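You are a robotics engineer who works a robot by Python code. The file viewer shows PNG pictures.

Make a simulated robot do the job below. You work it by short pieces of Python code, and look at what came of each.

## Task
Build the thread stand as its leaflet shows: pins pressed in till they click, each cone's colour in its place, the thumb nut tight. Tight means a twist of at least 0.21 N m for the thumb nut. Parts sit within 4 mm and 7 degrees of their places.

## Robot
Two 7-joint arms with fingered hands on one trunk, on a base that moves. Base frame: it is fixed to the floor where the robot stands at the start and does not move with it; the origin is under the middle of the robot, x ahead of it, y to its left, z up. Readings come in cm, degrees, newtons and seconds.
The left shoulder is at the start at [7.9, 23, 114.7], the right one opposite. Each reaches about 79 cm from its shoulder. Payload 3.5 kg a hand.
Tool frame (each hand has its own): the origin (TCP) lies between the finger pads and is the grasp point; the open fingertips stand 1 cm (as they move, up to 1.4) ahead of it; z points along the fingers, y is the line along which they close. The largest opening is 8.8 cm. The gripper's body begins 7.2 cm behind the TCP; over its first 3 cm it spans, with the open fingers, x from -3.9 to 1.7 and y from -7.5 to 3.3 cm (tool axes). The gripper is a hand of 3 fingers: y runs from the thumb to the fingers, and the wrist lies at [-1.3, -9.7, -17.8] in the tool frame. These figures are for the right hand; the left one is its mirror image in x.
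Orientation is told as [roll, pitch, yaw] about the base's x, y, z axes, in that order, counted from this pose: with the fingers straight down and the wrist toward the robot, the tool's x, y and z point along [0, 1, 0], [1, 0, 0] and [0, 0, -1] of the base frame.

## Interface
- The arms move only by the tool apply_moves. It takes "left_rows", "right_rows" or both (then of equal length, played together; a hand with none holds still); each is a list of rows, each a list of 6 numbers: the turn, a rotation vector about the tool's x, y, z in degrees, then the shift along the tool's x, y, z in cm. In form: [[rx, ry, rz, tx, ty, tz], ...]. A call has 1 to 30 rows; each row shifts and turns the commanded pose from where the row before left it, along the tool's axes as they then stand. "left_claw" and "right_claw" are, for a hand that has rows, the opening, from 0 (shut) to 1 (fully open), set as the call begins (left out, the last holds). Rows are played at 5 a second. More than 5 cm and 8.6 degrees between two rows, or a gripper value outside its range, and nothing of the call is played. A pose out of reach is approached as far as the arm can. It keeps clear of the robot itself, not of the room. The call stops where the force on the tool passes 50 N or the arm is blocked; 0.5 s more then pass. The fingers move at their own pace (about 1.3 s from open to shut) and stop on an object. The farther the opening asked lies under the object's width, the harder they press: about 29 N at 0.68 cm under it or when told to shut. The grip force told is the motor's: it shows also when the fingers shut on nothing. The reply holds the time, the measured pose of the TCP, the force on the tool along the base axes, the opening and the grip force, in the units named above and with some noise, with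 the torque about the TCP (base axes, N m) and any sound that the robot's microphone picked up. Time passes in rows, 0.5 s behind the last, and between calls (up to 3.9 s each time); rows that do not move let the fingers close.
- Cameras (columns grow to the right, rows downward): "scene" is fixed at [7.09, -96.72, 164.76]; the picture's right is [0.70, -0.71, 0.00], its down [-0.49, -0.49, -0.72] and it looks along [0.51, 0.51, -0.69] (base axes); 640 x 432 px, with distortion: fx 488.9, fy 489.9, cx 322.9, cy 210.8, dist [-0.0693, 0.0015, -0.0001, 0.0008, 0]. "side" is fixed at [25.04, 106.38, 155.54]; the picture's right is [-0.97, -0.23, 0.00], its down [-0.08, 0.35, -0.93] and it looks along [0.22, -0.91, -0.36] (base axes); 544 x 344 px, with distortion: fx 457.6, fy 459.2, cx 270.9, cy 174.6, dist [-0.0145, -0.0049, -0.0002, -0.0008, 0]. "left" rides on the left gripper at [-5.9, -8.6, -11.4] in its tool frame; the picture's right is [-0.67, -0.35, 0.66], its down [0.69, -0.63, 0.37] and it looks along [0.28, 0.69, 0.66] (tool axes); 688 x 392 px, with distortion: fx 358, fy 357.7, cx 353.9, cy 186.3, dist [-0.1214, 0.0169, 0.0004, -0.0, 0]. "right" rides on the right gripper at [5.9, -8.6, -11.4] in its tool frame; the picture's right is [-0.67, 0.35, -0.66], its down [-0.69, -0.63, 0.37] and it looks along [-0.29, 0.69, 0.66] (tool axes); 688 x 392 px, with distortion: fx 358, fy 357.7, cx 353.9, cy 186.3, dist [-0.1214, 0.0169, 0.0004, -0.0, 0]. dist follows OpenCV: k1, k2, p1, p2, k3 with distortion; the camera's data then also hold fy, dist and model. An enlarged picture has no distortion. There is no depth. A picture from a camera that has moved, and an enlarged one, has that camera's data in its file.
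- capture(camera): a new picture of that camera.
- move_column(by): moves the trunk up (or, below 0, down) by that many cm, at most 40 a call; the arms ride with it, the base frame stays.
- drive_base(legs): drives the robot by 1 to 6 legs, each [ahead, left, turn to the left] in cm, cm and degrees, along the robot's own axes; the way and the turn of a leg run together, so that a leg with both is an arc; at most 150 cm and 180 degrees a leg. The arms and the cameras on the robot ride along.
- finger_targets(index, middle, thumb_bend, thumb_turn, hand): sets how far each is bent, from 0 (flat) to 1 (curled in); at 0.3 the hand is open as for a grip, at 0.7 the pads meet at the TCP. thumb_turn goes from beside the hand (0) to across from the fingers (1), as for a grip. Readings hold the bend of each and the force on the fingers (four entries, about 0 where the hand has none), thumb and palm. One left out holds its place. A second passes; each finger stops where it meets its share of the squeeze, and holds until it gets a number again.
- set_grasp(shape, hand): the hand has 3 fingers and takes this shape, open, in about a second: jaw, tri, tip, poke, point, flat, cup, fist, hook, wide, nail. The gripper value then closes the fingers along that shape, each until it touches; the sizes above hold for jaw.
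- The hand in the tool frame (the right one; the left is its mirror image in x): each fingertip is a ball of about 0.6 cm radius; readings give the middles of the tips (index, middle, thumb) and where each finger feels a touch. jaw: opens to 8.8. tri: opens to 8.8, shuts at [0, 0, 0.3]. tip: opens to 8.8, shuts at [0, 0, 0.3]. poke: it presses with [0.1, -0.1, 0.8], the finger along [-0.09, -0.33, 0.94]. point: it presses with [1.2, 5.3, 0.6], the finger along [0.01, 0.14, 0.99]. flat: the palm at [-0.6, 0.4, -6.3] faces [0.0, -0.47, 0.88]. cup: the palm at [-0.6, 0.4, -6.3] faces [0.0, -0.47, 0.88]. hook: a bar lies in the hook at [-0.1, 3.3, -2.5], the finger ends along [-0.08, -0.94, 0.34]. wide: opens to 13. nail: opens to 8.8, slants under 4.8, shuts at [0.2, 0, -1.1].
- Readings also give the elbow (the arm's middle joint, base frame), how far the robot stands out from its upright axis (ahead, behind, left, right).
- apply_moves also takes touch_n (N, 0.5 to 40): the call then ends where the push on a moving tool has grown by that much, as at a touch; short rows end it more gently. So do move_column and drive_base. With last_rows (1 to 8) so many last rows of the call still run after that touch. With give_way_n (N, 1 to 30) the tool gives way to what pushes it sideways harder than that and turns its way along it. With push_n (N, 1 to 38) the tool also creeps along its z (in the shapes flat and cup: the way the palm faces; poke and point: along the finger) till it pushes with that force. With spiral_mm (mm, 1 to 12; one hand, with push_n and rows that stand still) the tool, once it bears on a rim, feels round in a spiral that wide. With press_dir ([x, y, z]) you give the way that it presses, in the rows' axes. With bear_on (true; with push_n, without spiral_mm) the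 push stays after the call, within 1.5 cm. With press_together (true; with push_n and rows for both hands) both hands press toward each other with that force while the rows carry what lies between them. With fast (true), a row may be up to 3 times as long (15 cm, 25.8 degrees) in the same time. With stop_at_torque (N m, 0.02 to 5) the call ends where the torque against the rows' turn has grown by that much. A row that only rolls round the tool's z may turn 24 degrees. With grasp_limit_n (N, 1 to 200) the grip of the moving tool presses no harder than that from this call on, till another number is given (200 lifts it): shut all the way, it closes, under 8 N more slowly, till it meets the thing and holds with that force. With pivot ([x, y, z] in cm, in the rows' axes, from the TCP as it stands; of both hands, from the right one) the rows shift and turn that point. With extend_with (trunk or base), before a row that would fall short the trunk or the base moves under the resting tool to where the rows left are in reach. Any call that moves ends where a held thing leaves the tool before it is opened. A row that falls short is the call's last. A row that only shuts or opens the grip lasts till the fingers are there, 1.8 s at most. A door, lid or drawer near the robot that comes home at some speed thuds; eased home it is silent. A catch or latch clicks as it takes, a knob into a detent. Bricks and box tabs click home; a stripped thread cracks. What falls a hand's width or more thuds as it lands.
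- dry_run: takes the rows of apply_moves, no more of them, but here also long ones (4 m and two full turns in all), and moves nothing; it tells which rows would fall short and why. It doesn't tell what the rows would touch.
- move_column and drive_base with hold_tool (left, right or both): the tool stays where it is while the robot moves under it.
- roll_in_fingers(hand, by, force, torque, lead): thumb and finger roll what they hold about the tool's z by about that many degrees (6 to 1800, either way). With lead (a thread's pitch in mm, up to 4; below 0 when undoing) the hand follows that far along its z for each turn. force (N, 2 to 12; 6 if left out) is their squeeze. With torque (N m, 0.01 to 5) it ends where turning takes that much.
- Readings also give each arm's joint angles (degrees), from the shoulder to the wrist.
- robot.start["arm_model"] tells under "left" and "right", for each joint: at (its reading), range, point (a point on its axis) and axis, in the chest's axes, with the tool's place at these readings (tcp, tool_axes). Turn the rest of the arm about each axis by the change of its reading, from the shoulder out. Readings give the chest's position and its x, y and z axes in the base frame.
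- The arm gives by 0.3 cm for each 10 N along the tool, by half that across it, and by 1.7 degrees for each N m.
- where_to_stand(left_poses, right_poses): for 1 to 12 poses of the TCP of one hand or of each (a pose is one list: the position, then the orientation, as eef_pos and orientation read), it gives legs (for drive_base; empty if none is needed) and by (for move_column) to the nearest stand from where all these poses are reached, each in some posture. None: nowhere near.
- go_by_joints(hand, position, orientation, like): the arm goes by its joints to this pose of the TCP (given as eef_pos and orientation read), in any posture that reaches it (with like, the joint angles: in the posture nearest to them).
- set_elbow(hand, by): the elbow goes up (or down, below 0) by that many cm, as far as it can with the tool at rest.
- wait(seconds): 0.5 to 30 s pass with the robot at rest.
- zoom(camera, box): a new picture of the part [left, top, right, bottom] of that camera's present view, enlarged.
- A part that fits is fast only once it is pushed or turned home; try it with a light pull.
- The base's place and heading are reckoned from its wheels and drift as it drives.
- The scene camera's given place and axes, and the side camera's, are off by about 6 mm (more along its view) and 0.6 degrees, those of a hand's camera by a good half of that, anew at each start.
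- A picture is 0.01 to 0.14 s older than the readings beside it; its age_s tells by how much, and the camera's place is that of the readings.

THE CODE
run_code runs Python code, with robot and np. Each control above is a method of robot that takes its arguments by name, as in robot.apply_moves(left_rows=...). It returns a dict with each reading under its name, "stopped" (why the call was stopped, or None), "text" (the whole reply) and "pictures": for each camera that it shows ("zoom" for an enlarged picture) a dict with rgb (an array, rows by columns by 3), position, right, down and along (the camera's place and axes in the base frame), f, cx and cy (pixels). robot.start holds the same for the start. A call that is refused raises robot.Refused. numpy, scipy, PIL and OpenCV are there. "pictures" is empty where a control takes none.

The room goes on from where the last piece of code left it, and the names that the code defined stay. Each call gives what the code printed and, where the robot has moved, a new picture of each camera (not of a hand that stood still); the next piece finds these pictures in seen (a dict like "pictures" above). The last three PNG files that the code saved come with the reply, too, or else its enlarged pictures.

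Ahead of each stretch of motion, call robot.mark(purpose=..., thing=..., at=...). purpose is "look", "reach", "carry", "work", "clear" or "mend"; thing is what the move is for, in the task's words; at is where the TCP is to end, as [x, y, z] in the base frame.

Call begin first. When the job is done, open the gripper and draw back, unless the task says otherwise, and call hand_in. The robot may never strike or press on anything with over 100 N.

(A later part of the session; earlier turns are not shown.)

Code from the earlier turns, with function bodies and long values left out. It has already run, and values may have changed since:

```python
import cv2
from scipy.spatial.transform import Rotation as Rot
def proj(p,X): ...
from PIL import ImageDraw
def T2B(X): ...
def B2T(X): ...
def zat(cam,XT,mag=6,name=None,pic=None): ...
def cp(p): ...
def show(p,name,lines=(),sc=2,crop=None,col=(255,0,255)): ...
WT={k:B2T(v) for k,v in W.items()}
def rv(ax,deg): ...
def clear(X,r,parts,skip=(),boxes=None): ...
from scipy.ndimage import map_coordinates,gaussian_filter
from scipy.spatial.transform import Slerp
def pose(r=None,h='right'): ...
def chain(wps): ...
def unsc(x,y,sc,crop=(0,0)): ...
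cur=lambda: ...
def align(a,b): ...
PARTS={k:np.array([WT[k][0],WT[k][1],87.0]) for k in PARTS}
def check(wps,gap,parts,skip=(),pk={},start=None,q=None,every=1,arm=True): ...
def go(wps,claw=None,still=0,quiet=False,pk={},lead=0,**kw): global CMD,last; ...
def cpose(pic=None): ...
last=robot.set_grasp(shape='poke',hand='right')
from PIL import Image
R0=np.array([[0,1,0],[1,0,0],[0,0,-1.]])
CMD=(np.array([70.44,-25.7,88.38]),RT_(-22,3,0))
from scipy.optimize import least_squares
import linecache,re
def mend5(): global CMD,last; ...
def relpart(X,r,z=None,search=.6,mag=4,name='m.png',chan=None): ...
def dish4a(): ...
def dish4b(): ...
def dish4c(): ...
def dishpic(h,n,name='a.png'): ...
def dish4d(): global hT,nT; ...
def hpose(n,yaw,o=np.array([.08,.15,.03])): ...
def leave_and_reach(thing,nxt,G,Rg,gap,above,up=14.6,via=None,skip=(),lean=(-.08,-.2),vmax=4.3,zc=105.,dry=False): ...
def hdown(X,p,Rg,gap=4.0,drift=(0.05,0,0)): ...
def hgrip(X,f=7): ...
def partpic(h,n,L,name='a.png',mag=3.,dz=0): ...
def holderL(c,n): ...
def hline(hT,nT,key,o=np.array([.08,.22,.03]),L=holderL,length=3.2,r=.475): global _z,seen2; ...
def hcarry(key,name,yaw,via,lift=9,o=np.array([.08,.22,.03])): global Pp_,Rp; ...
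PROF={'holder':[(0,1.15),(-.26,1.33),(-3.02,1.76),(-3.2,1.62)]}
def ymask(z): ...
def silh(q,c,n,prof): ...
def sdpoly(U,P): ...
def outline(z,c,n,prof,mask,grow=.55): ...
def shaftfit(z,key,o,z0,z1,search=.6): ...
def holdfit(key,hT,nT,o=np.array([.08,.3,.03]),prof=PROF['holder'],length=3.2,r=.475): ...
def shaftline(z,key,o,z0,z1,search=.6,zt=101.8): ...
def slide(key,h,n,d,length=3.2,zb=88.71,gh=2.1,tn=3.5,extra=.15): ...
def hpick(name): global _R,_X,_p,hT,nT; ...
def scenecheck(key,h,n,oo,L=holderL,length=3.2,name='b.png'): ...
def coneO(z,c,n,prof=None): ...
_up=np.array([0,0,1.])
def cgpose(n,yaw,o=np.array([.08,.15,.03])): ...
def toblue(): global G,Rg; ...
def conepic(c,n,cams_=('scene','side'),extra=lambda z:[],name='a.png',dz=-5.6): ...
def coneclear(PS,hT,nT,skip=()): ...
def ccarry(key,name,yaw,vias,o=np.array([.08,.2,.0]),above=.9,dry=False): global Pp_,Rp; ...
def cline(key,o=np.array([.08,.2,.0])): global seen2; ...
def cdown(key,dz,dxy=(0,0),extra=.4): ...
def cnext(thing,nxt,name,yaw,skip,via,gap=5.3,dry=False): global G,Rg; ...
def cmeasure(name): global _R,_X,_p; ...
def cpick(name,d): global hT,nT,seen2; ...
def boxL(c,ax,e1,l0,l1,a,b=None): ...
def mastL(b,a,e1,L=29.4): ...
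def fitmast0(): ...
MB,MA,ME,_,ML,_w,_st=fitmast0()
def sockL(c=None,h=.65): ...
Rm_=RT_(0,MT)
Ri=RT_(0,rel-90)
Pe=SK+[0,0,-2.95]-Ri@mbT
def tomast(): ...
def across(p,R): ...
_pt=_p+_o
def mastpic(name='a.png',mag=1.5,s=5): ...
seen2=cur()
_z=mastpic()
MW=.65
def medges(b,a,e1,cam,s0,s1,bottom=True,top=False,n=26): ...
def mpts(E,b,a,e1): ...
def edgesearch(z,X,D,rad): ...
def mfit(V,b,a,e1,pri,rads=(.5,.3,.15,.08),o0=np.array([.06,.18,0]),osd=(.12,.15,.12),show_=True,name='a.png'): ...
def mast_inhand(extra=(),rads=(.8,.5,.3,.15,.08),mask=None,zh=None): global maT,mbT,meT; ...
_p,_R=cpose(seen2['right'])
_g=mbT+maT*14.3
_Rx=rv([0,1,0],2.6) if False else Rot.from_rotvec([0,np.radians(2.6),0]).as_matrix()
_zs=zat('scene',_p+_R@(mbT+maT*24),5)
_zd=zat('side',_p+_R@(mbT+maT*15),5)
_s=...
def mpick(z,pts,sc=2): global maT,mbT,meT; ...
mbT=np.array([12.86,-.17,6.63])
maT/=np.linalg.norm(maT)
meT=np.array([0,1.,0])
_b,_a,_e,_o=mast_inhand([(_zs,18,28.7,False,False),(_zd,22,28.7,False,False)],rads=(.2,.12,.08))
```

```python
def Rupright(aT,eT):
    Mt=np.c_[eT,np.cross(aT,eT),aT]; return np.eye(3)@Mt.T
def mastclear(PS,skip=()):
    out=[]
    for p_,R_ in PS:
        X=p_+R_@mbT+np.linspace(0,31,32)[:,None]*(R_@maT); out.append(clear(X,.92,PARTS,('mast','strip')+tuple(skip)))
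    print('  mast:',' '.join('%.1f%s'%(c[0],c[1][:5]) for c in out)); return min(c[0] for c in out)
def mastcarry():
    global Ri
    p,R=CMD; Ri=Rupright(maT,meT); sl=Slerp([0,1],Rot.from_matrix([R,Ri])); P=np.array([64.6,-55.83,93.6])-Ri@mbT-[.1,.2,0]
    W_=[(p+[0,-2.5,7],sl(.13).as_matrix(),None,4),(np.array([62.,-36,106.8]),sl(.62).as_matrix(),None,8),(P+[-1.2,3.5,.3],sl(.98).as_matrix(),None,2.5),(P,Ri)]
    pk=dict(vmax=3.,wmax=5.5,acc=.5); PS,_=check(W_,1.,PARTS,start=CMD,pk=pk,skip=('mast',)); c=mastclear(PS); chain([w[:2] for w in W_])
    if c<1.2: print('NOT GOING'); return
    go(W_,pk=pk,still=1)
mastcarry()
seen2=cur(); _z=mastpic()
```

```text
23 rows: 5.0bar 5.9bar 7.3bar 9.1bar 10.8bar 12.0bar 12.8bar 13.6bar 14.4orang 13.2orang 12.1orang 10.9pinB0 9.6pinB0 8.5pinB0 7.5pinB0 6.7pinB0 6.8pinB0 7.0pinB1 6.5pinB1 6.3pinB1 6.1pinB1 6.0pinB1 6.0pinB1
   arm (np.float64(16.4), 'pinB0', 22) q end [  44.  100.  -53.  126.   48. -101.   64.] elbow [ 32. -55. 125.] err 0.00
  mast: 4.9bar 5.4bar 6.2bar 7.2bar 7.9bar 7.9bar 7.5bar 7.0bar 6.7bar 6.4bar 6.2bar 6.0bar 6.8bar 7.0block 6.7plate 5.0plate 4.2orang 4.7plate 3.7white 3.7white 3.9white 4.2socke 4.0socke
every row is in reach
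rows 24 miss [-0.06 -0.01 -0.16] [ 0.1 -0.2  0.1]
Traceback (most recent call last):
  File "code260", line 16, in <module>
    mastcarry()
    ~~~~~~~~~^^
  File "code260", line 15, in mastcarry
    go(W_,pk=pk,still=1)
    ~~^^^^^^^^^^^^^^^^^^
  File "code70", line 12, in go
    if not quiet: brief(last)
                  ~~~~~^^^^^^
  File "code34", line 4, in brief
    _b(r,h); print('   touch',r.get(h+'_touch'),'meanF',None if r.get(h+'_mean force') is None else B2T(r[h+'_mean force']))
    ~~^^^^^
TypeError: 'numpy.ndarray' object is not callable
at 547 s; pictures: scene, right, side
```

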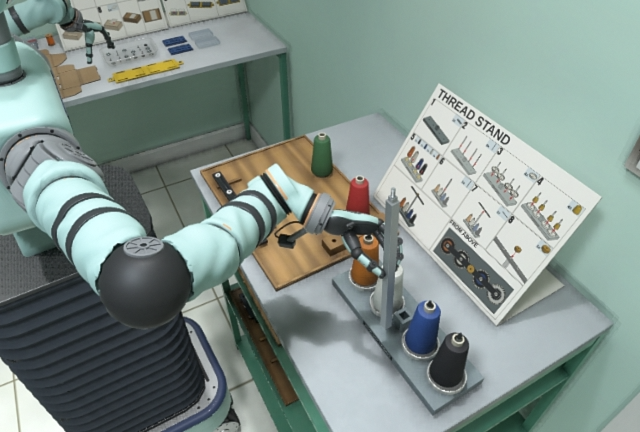

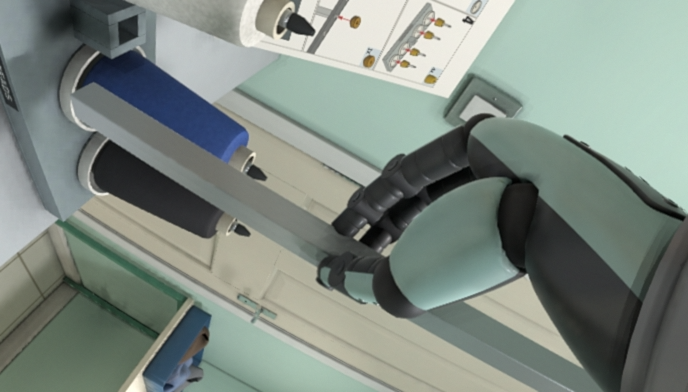

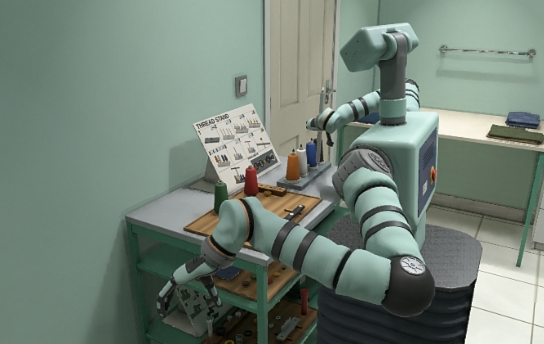

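```python
def brief(r,h='right'):
    p,R=pose(r,h); f=lambda k:r.get(h+'_'+k)
    o=np.degrees(Rot.from_matrix(R@R0.T).as_euler('xyz')).round(1)
    print('t',r['clock'],'stop',r['stopped'],'| T',p,'ori',o,'F',B2T(f('force')),'M',B2T(f('moment')),'gap',f('finger_gap'),'grip',f('finger_force'))
    print('   tips',f('fingertips'),'ff',f('finger forces'),'touch',f('touch'))
    print('   q',f('joint angles'),'meanF',None if f('mean force') is None else B2T(f('mean force')))
    for l in r['text'].split('\n'):
        if any(w in l for w in ('sound','hear','click','thud','crack','short','spiral','roll')): print('   >>',l)
brief(last); print(CMD[0])
seen2=cur(); _z=mastpic()
```

```text
t 546.7 stop None | T [ 64.64 -55.75 107.68] ori [-67.6  -1.    1.9] F [-0.28  0.65 -1.  ] M [0.04 0.01 0.  ] gap 0.9 grip 18.1
   tips [[0.56, 1.0, 0.32], [-0.92, 0.98, 0.21], [0.1, -1.11, 0.16]] ff [10.5, 7.3, 0.0, 0.1, 18.0, 0.1] touch [[0.59, 0.65, 0.27], [-0.92, 0.57, 0.23], [0.04, -0.76, 0.26]]
   q [44.7, 100.5, -54.3, 126.4, 47.8, -101.3, 65.1] meanF None
[ 64.68 -55.73 107.8 ]
at 547 s; pictures: a.png
```

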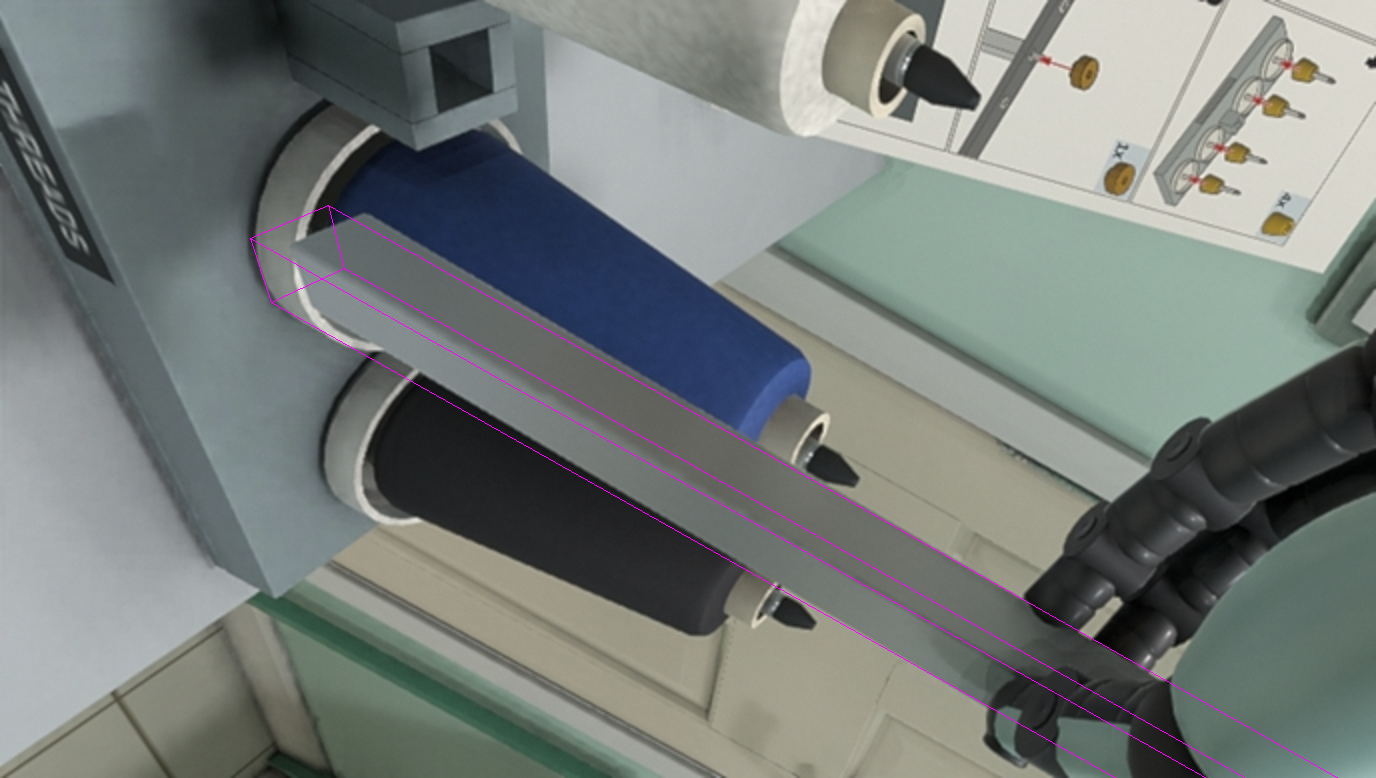

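```python
mpick(_z,[(0,-1,1,(294,243)),(0,1,1,(364,213)),(0,-1,-1,(311,303)),(None,1,1,(1025,598)),(None,1,1,(760,441)),(None,-1,-1,(730,558)),(None,-1,-1,(985,706))])
def mviews(s_=15):
    p,R=cpose(seen2['right']); c=p+R@(mbT+maT*s_)
    return zat('scene',c,3.2),zat('side',c,4.5)
_zs,_zd=mviews()
_p,_R=cpose(seen2['right']); _L=boxL(_p+_R@mbT+[.1,.2,0],_R@maT,_R@meT,0,ML,.65); show(_zs,'b.png',_L); show(_zd,'c.png',_L)
```

```text
picked fit 1.9 [12.89  0.17  6.04] [-0.91 -0.03 -0.41] [-0.04  1.    0.02]
at 547 s; pictures: b.png, c.png
```

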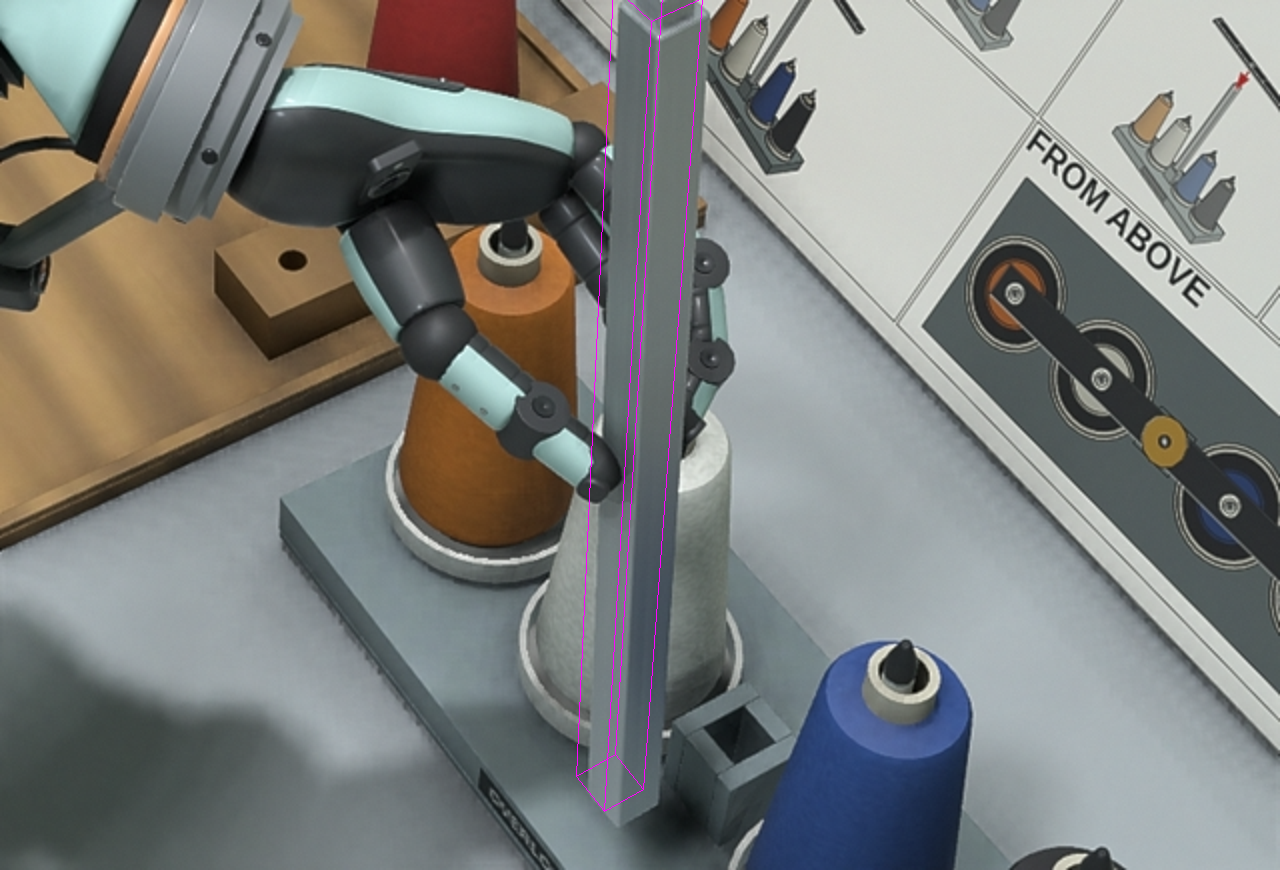

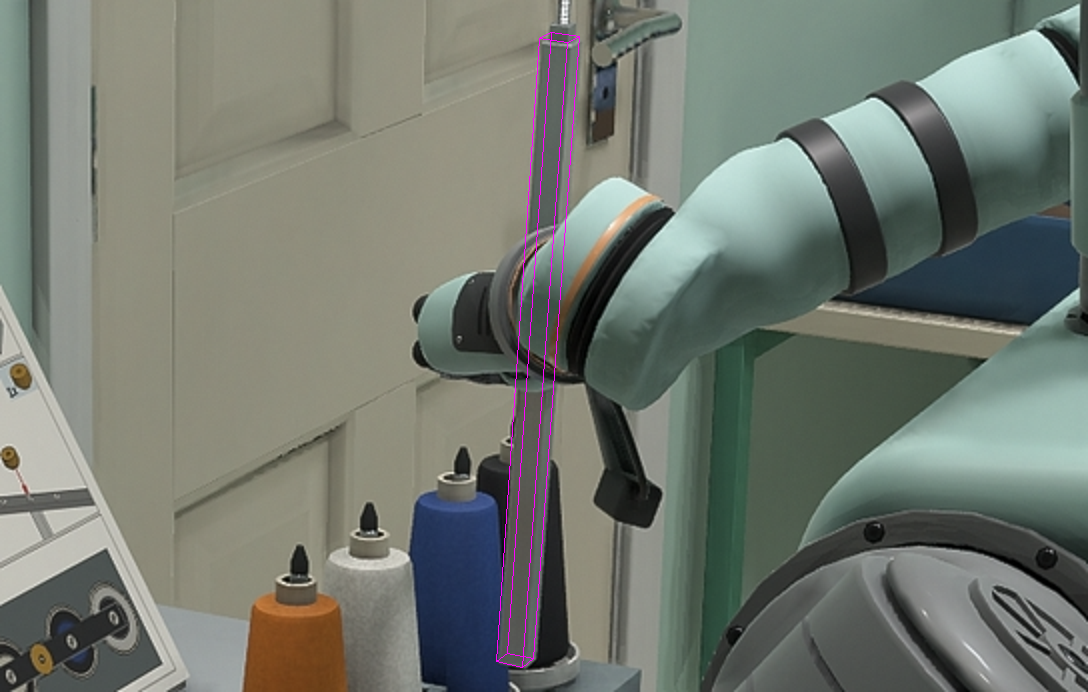

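```python
def mast_all(o0,rads=(.3,.2,.12,.08),low=True,mask=None,smask=None,osd=(.15,.25,.15),s0=.3):
    global mbT,maT,meT
    p,R=cpose(seen2['right']); b,a,e=p+R@mbT,R@maT,R@meT; g0=b+a*14.3
    zh=zat('right',b+a*5,1.7,pic=seen2); zs,zd=mviews(); zs2=zat('scene',b+a*4,6)
    pri=lambda bb,aa,ee:np.r_[(bb+aa*14.3-g0)/.15,(ee@np.cross(a,e))/.05]
    V=[(zh,s0,11.,True,False)+((mask,) if mask else ()),(zs2,s0,9.,s0<.5,False)+((smask,) if smask else ()),(zs,18,28.6,False,False),(zd,22.5,28.6,False,False)]+([(zd,.5,11,False,False)] if low else [])
    b,a,e,o=mfit(V,b,a,e,pri,rads,o0=np.array(o0),osd=osd)
    mbT,maT,meT=R.T@(b-p),R.T@a,R.T@e
    print('in tool',mbT,maT.round(3).tolist(),meT.round(3).tolist(),'| bottom (fixed cams)',b+o,'lean deg',np.degrees(a[:2]).round(2),'yaw %.1f'%np.degrees(np.arctan2(e[1],e[0]))); return b,a,e,o,zh,zs2
m_b,m_a,m_e,m_o,_zh,_zs2=mast_all([.05,-.15,0])
_zk=zat('scene',WT['sock'],6); u_,v_=proj(cp(_zk),T2B(WT['sock'])).astype(int)
def sockL(c=None,h=.72,H=1.32):
    c=WT['sock'] if c is None else c; return [boxL(c,[0,0,1],[1,0,0],0,0,h)[0],boxL(c,[0,0,1],[1,0,0],0,0,H)[0]]
show(_zk,'b.png',sockL(),sc=6,crop=(u_-90,v_-70,u_+90,v_+70))
_zr=zat('right',WT['sock'],6,pic=seen2); show(_zr,'c.png',sockL(WT['sock']-m_o),sc=2)
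```

```text
mast fit: points [90, 90, 78, 78, 78] median res 0.22 o [ 0.24 -0.26 -0.23]
in tool [12.9   0.15  6.06] [-0.91, -0.032, -0.414] [-0.046, 0.999, 0.025] | bottom (fixed cams) [ 65.32 -56.78  93.22] lean deg [-2.89  1.97] yaw -0.4
at 547 s; pictures: a.png, b.png, c.png
```

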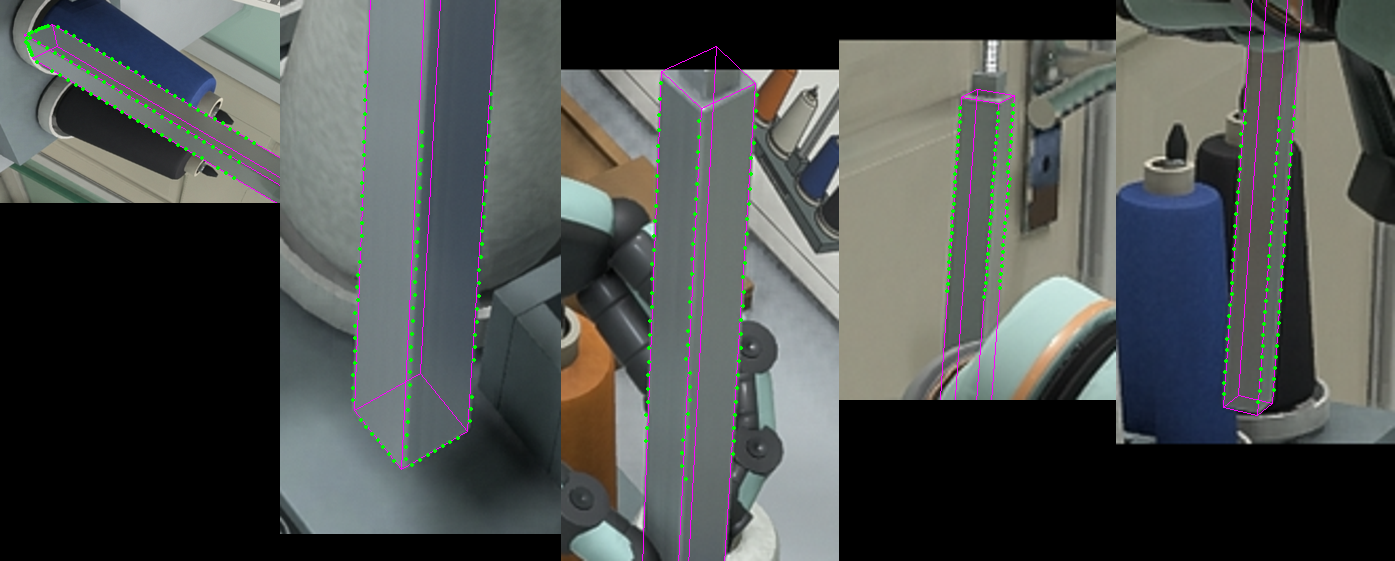

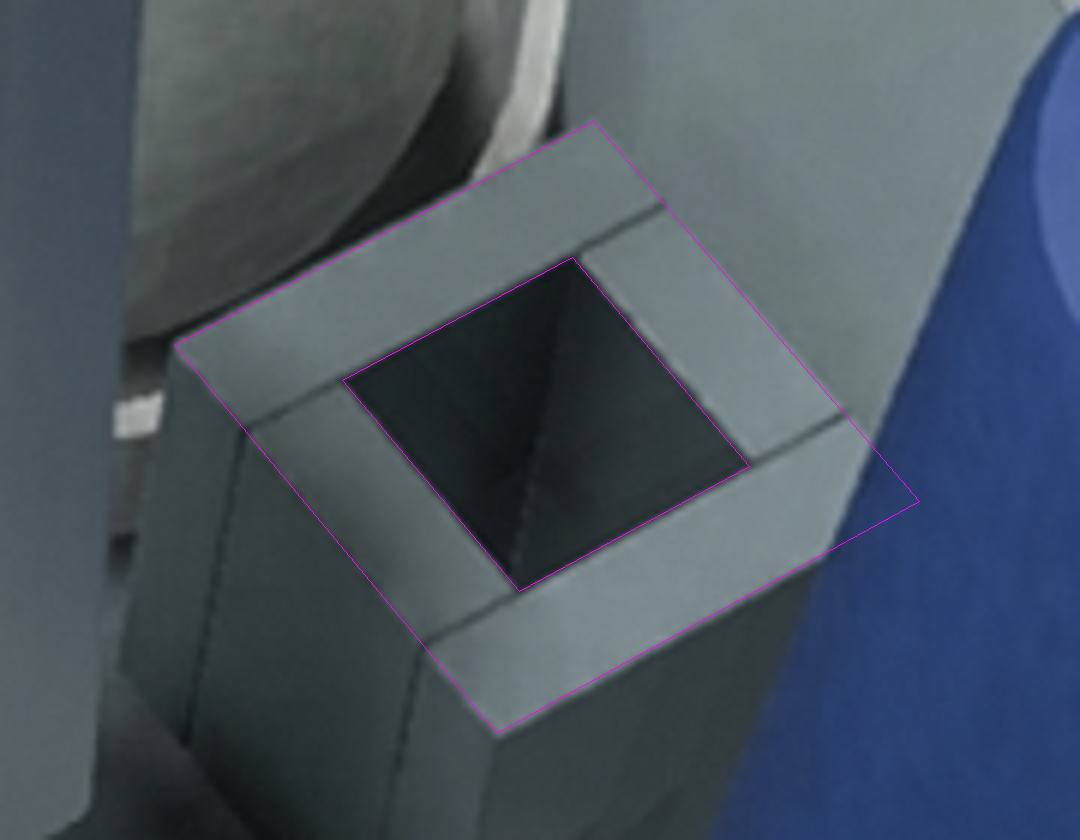

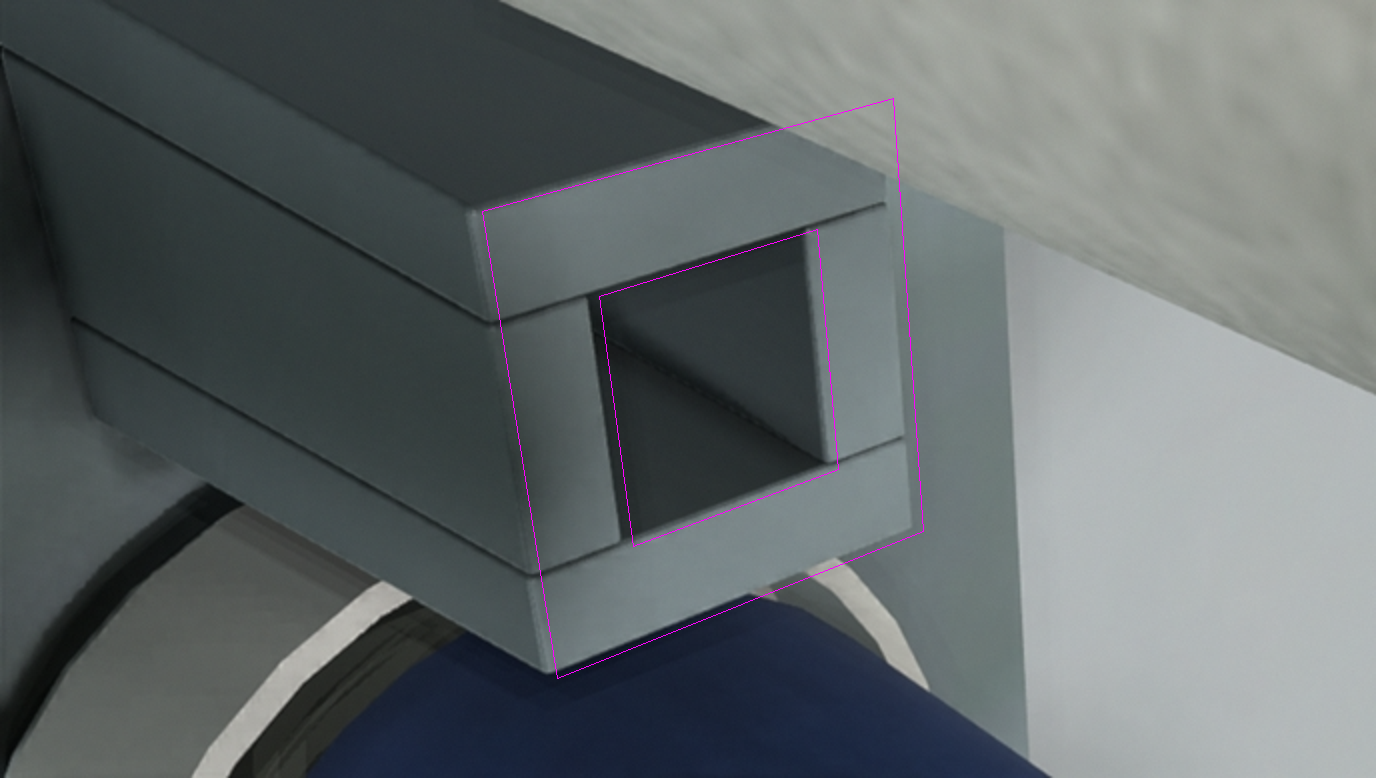

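```python
def mastmove(wps,o,**kw):
    """wps: (place of the mast's foot in the fixed cameras' frame, speed, blend); the mast ends plumb and square"""
    p,R=cpose(seen2['right']); Rn=Rupright(maT,meT); dR=Rn@R.T; Rc=dR@CMD[1]
    W_=[(CMD[0]+(np.array(w[0])-o-Rn@mbT-p),Rc)+tuple(w[1:]) for w in wps]
    return W_
_W=mastmove([((68.3,-55.85,92.9),1.2,1.5),((70.24,-55.83,91.85),.8)],m_o)
PS,_=check(_W,1.,PARTS,start=CMD,pk=dict(acc=.4,wmax=5)); mastclear(PS,('socket',))
go(_W,pk=dict(acc=.4,wmax=5),touch_n=3,still=1)
seen2=cur(); m_b,m_a,m_e,m_o,_zh,_zs2=mast_all(m_o,low=False)
def mouthpic():
    p,R=cpose(seen2['right']); b,a,e=p+R@mbT,R@maT,R@meT; ims=[]
    z=zat('scene',WT['sock'],6); u,v=proj(cp(z),T2B(WT['sock']+[0,0,.3])).astype(int); ims.append(show(z,None,sockL()+boxL(b+m_o,a,e,0,4,MW),sc=4.6,crop=(u-75,v-80,u+75,v+70)))
    z2=zat('right',WT['sock']-m_o,6,pic=seen2); u2,v2=proj(cp(z2),T2B(WT['sock']-m_o+[0,0,.3])).astype(int); ims.append(show(z2,None,sockL(WT['sock']-m_o)+boxL(b,a,e,0,4,MW),sc=2.3,crop=(u2-150,v2-150,u2+150,v2+150)))
    S=Image.new('RGB',(1380,690)); S.paste(ims[0],(0,0)); S.paste(ims[1],(690,0)); S.save('b.png'); return z,z2
_zk,_zr=mouthpic()
```

```text
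8 rows: 5.8pinB1 5.5pinB1 5.3pinB1 5.1pinB1 4.9pinB1 4.8pinB1 4.7pinB1 4.7pinB1
   arm (np.float64(12.2), 'pinB0', 7) q end [ 50.  89. -54. 113.  48. -99.  54.] elbow [ 36. -55. 121.] err 0.00
  mast: 3.3blueB 3.0blueB 2.6blueB 2.0white 1.7white 1.4white 1.3white 1.2white
rows 9 miss [-0.01  0.01 -0.02] [-0.4 -0.1 -0.3]
t 549.5 stop None | T [ 70.3  -55.27 106.43] ori [-66.    1.9   2. ] F [-0.77 -0.21 -1.5 ] M [ 0.03 -0.    0.01] gap 0.9 grip 17.4
   tips [[0.56, 1.0, 0.32], [-0.92, 0.98, 0.21], [0.1, -1.11, 0.16]] ff [10.7, 7.4, 0.0, 0.1, 18.0, 0.0] touch [[0.58, 0.65, 0.26], [-0.88, 0.58, 0.08], [0.1, -0.72, 0.25]]
   q [49.5, 89.0, -53.6, 113.6, 48.7, -99.9, 54.8] meanF None
mast fit: points [88, 91, 78, 77] median res 0.16 o [ 0.2  -0.28 -0.3 ]
in tool [12.89  0.19  6.01] [-0.91, -0.036, -0.413] [-0.047, 0.999, 0.017] | bottom (fixed cams) [ 70.3  -55.92  91.81] lean deg [-0.16  0.4 ] yaw 0.0
at 550 s; pictures: scene, right, side, a.png, b.png
```

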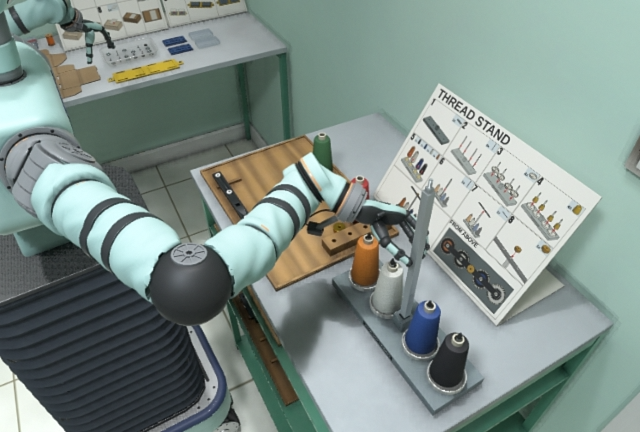

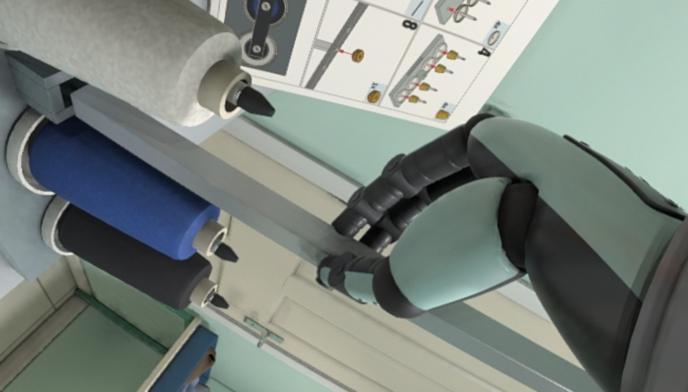

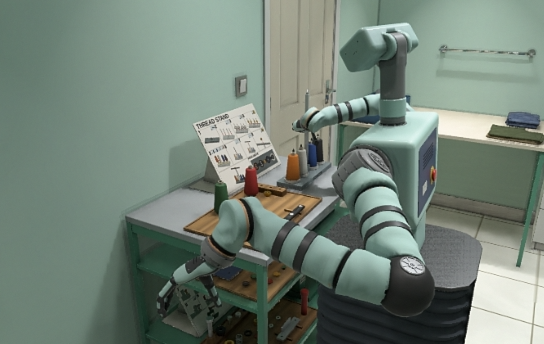

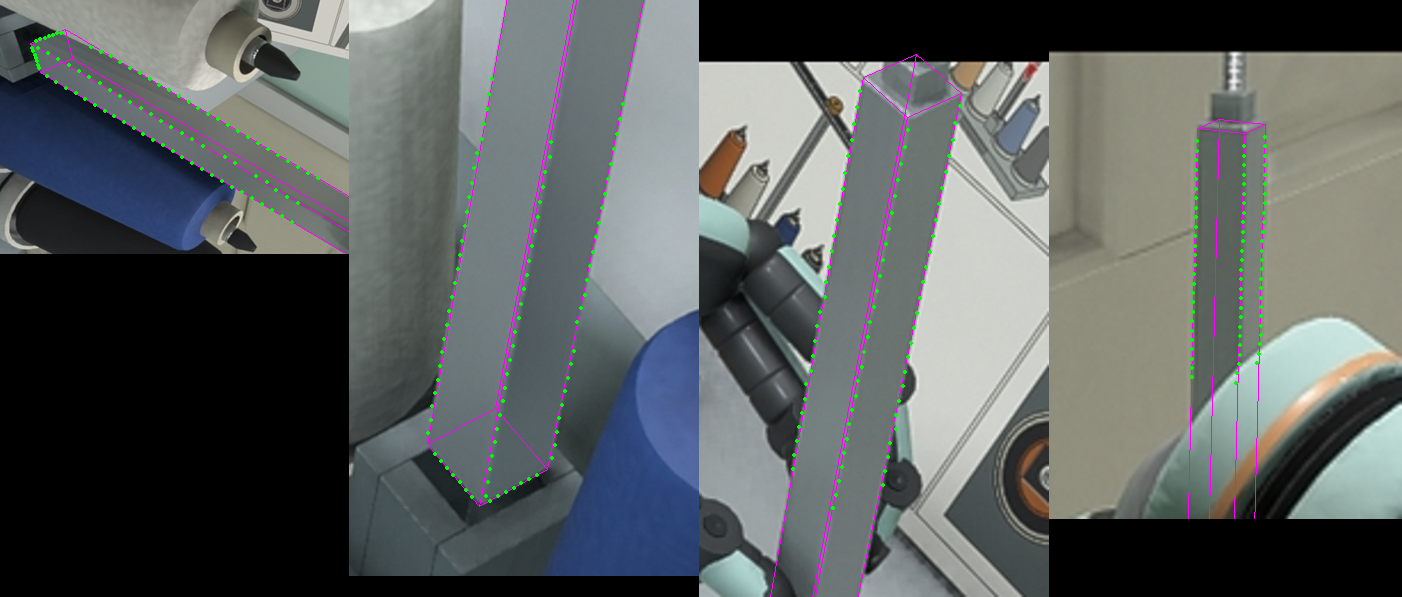

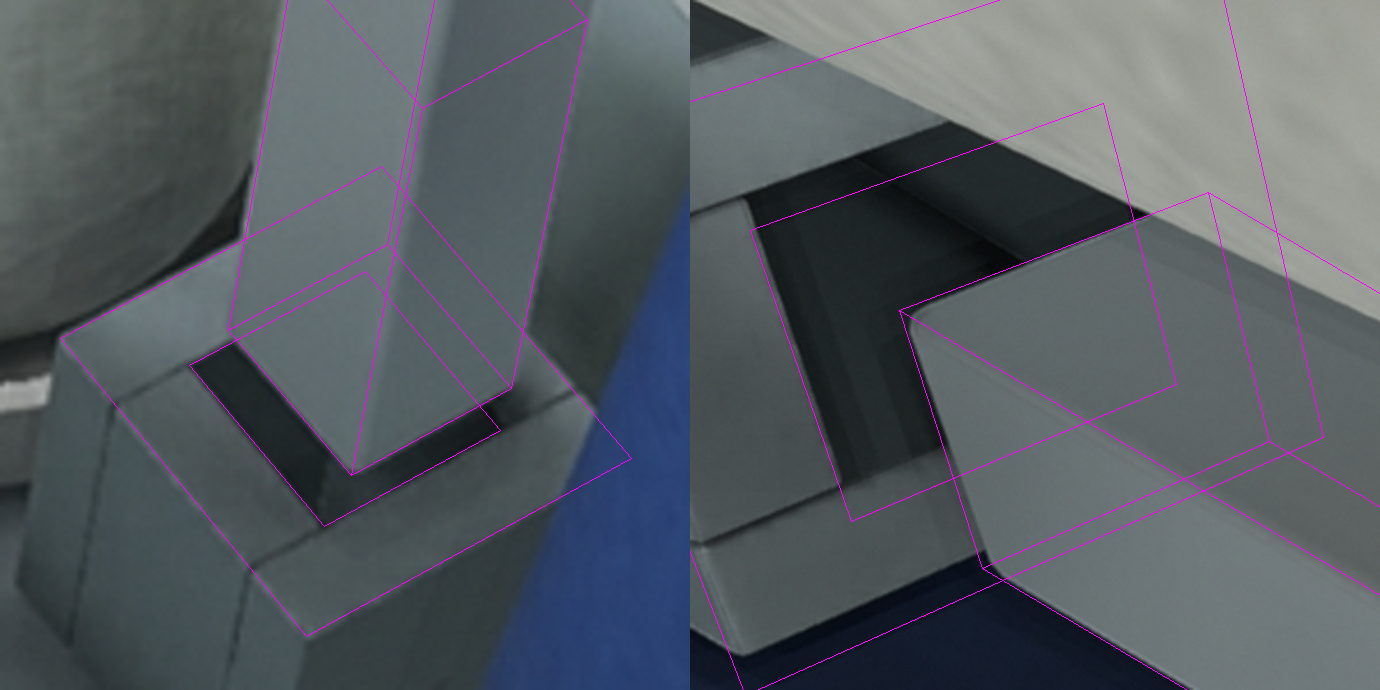

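```python
def sockfit(z,o,rad=.25,h=.725,H=1.325,keep=None):
    """image shift (px) of the socket's top against its model in picture z; only edges not hidden by the mast"""
    q=cp(z); c=WT['sock']-o; X=[];D=[]
    for w in (h,H):
        for ax,ay in (([1,0,0],[0,1,0]),([0,1,0],[1,0,0])):
            for sg in (1,-1):
                for t in np.linspace(-.85,.85,14): X.append(c+np.array(ax)*w*sg+np.array(ay)*w*t); D.append(ay)
    X=np.array(X); D=np.array(D,float); U=proj(q,T2B(X)); k=keep(U); X,D,U=X[k],D[k],U[k]; sh=np.zeros(2); w_=np.array([q['right'],q['down']]); w_=np.array([B2T(a) for a in w_]); s0=q['f']/((T2B(c)-q['position'])@q['along'])
    for r in (rad,.1,.05):
        P,N,sc,ok=edgesearch(z,X+sh@w_/s0,D,r); f=lambda s:((U+s-P)*N).sum(1)[ok]; s=least_squares(f,sh,loss='cauchy',f_scale=.02*s0); sh=s.x
    print('  socket shift',z['cam'],(sh/s0).round(3),'n',ok.sum(),'res',(np.median(np.abs(s.fun))/s0).round(3)); return sh
def footshift(z,b,a,e,rad=.1,keep=None):
    q=cp(z); E=medges(b,a,e,B2T(q['position']),.15,2.2,True,False,n=10); E=E[E[:,4]==0]; X,D=mpts(E,b,a,e); U=proj(q,T2B(X))
    if keep is not None: k=keep(U); X,D,U=X[k],D[k],U[k]
    P,N,sc,ok=edgesearch(z,X,D,rad); s0=sc.mean(); s=least_squares(lambda s:((U+s-P)*N).sum(1)[ok],np.zeros(2),loss='cauchy',f_scale=.02*s0)
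    print('  foot shift',z['cam'],(s.x/s0).round(3),'n',ok.sum(),'res',(np.median(np.abs(s.fun))/s0).round(3)); return s.x
def hidden(z,o,b,a,e):
    q=cp(z); polys=[]
    if b is not None:
        U=proj(q,T2B(np.vstack(boxL(b,a,e,0,6,MW+.06)[:2]))); polys.append(cv2.convexHull(U.astype(np.float32))[:,0].astype(float))
    k='b1' if z['cam']=='right' else 'b2'; polys.append(silh(q,WT[k]+[0,0,11.85]-o,_up,[(h,r+.25) for h,r in PROF['cone']]).astype(float))
    return lambda U:np.all([sdpoly(P,U)>0 for P in polys],0)
def mouthoff(zk,zr):
    p,R=cpose(seen2['right']); b,a,e=p+R@mbT,R@maT,R@meT; rows=[];rhs=[]
    for z,os_,bb in ((zk,np.zeros(3),b+m_o),(zr,m_o,b)):
        q=cp(z); ss=sockfit(z,os_,keep=hidden(z,os_,bb,a,e)); sm=footshift(z,bb,a,e,keep=hidden(z,os_,None,a,e)); s0=q['f']/((T2B(bb)-q['position'])@q['along'])
        J=np.array([(proj(q,T2B(bb+d*.1))-proj(q,T2B(bb)))/.1 for d in np.eye(3)]).T; wt=1/s0/(.012 if z['cam']=='right' else .02); rows.append(J*wt); rhs.append((sm-ss)*wt)
    A_=np.vstack(rows); y=np.concatenate(rhs); d=np.linalg.lstsq(A_,y,rcond=None)[0]; dd=b+m_o+d-WT['sock']
    print('foot - mouth',dd.round(3).tolist(),'sd',np.sqrt(np.diag(np.linalg.inv(A_.T@A_))).round(3).tolist(),'res',(A_@d-y).round(1)); return dd
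_dd=mouthoff(_zk,_zr)
```

```text
socket shift scene [-0.01  0.01] n 64 res 0.008
  foot shift scene [-0.01  0.  ] n 34 res 0.022
  socket shift right [-0.03 -0.15] n 47 res 0.005
  foot shift right [0.02 0.  ] n 18 res 0.004
foot - mouth [-0.007, -0.149, 0.618] sd [0.014, 0.014, 0.018] res [-0.5  0.5  0.3 -0.1]
at 550 s; pictures: none, as the robot has not moved
```

```python
robot.mark(purpose='work',thing='mast',at=list(T2B(CMD[0]-[0,0,3.5])))
go([(CMD[0]+[.01,.15,-.4],CMD[1],.25)],touch_n=2)
def remeasure():
    global seen2,m_b,m_a,m_e,m_o,_zk,_zr
    seen2=cur(); m_b,m_a,m_e,m_o,_,_=mast_all(m_o,low=False,rads=(.2,.12,.08)); _zk,_zr=mouthpic(); return mouthoff(_zk,_zr)
_dd=remeasure()
```

```text
rows 2 miss [ 0.13 -0.   -0.1 ] [ 0.4  0.1 -0.1]
t 550.4 stop None | T [ 70.45 -55.12 105.94] ori [-65.3   2.1   2.1] F [ 0.12  0.34 -2.  ] M [-0.03  0.    0.  ] gap 0.89 grip 16.9
   tips [[0.29, 0.99, 0.32], [-0.91, 0.85, 0.2], [0.1, -1.11, 0.16]] ff [9.1, 6.8, 0.1, 0.1, 16.2, 0.1] touch [[0.42, 0.71, 0.32], [-0.9, 0.5, 0.27], [0.09, -0.69, 0.18]]
   q [49.4, 88.6, -53.5, 113.3, 49.0, -99.7, 54.8] meanF None
mast fit: points [44, 41, 29, 22] median res 0.31 o [ 0.16 -0.38 -0.23]
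in tool [12.94  0.18  5.94] [-0.907, -0.027, -0.42] [-0.044, 0.999, 0.031] | bottom (fixed cams) [ 70.32 -55.57  91.56] lean deg [0.54 0.17] yaw -0.5
  socket shift scene [-0.01  0.01] n 61 res 0.009
  foot shift scene [-0.03  0.01] n 11 res 0.027
  socket shift right [ 0.05 -0.01] n 43 res 0.005
  foot shift right [ 0.07 -0.01] n 3 res 0.002
foot - mouth [0.085, 0.275, 0.254] sd [0.014, 0.014, 0.018] res [ 0.7 -0.7 -0.4  0.2]
at 550 s; pictures: scene, right, side, a.png, b.png
```

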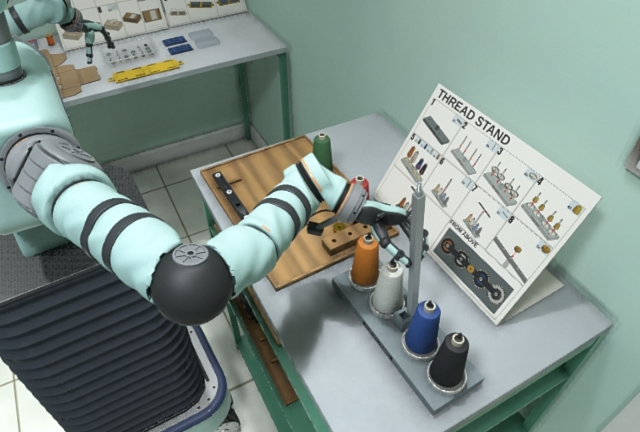

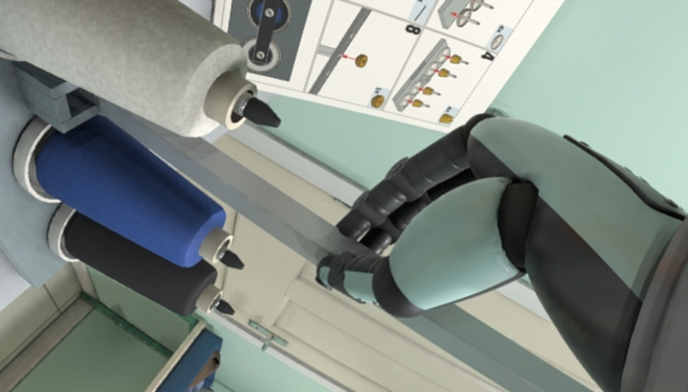

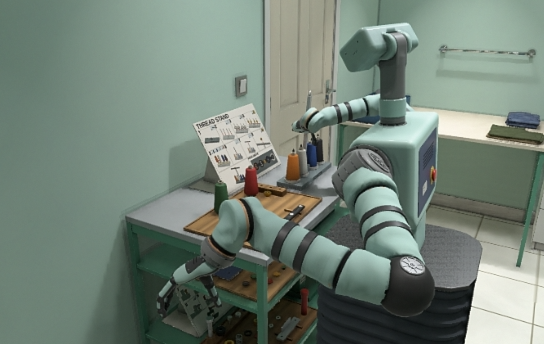

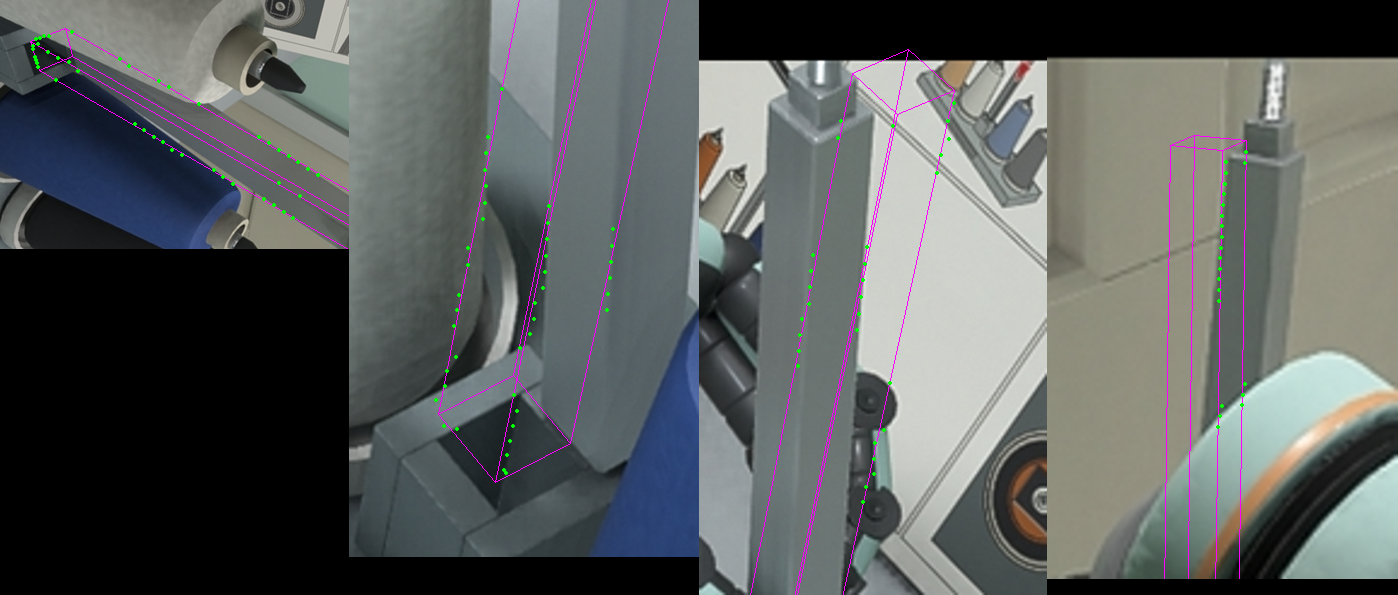

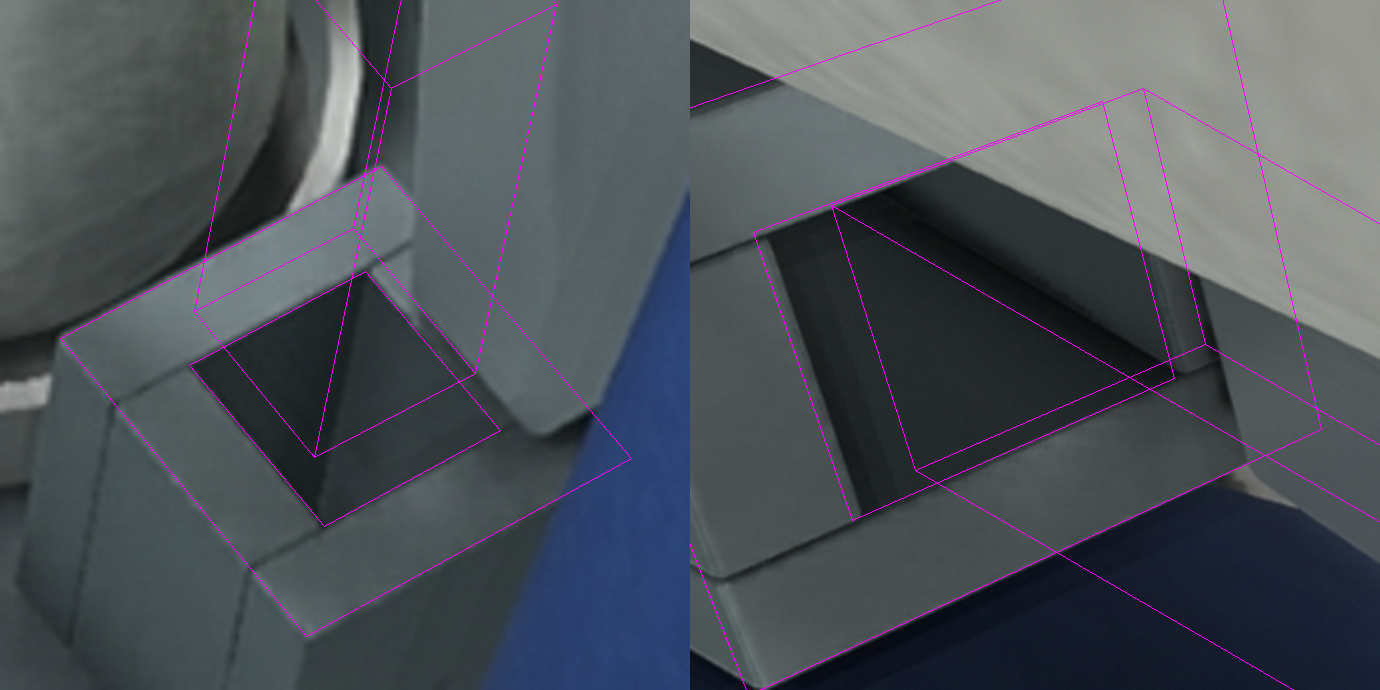

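```python
def reseed(lean_uv):
    global mbT,maT,meT
    p,R=cpose(seen2['right']); g=mbT+maT*14.3; a=R@maT; an=np.array([lean_uv[0],lean_uv[1],1.]); an/=np.linalg.norm(an); A_=R.T@align(a,an)@R
    maT=A_@maT; meT=A_@meT; mbT=g-maT*14.3
mbT=np.array([12.89,.19,6.01]); maT=np.array([-.91,-.036,-.413]); maT/=np.linalg.norm(maT); meT=np.array([-.047,.999,.017]); meT-=maT*(meT@maT); meT/=np.linalg.norm(meT)
reseed((-1.38/14.6,.33/14.6))
m_b,m_a,m_e,m_o,_,_=mast_all([.2,-.33,-.27],low=False,rads=(.3,.2,.12,.08),s0=2.5,osd=(.08,.1,.08))
_zk,_zr=mouthpic()
_p,_R=cpose(seen2['right'])
for nm,t in zip('IMT',last['right_fingertips']):
    X=_p+_R@np.array(t)-m_b; print(nm,'along %.2f across %.2f side %.2f'%(X@m_a,X@np.cross(m_a,m_e),X@m_e))
_z=zat('right',_p,4,pic=seen2); show(_z,'c.png',boxL(m_b,m_a,m_e,0,ML,MW))
```

```text
mast fit: points [69, 76, 68, 70] median res 0.17 o [ 0.16 -0.34 -0.27]
in tool [12.42  1.41  6.55] [-0.883, -0.124, -0.452] [-0.147, 0.989, 0.016] | bottom (fixed cams) [ 71.59 -56.25  91.69] lean deg [-5.12  2.21] yaw -2.2
I along 13.58 across 0.12 side 1.27
M along 14.72 across -0.32 side 1.31
T along 14.09 across 0.00 side -0.78
at 550 s; pictures: a.png, b.png, c.png
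```

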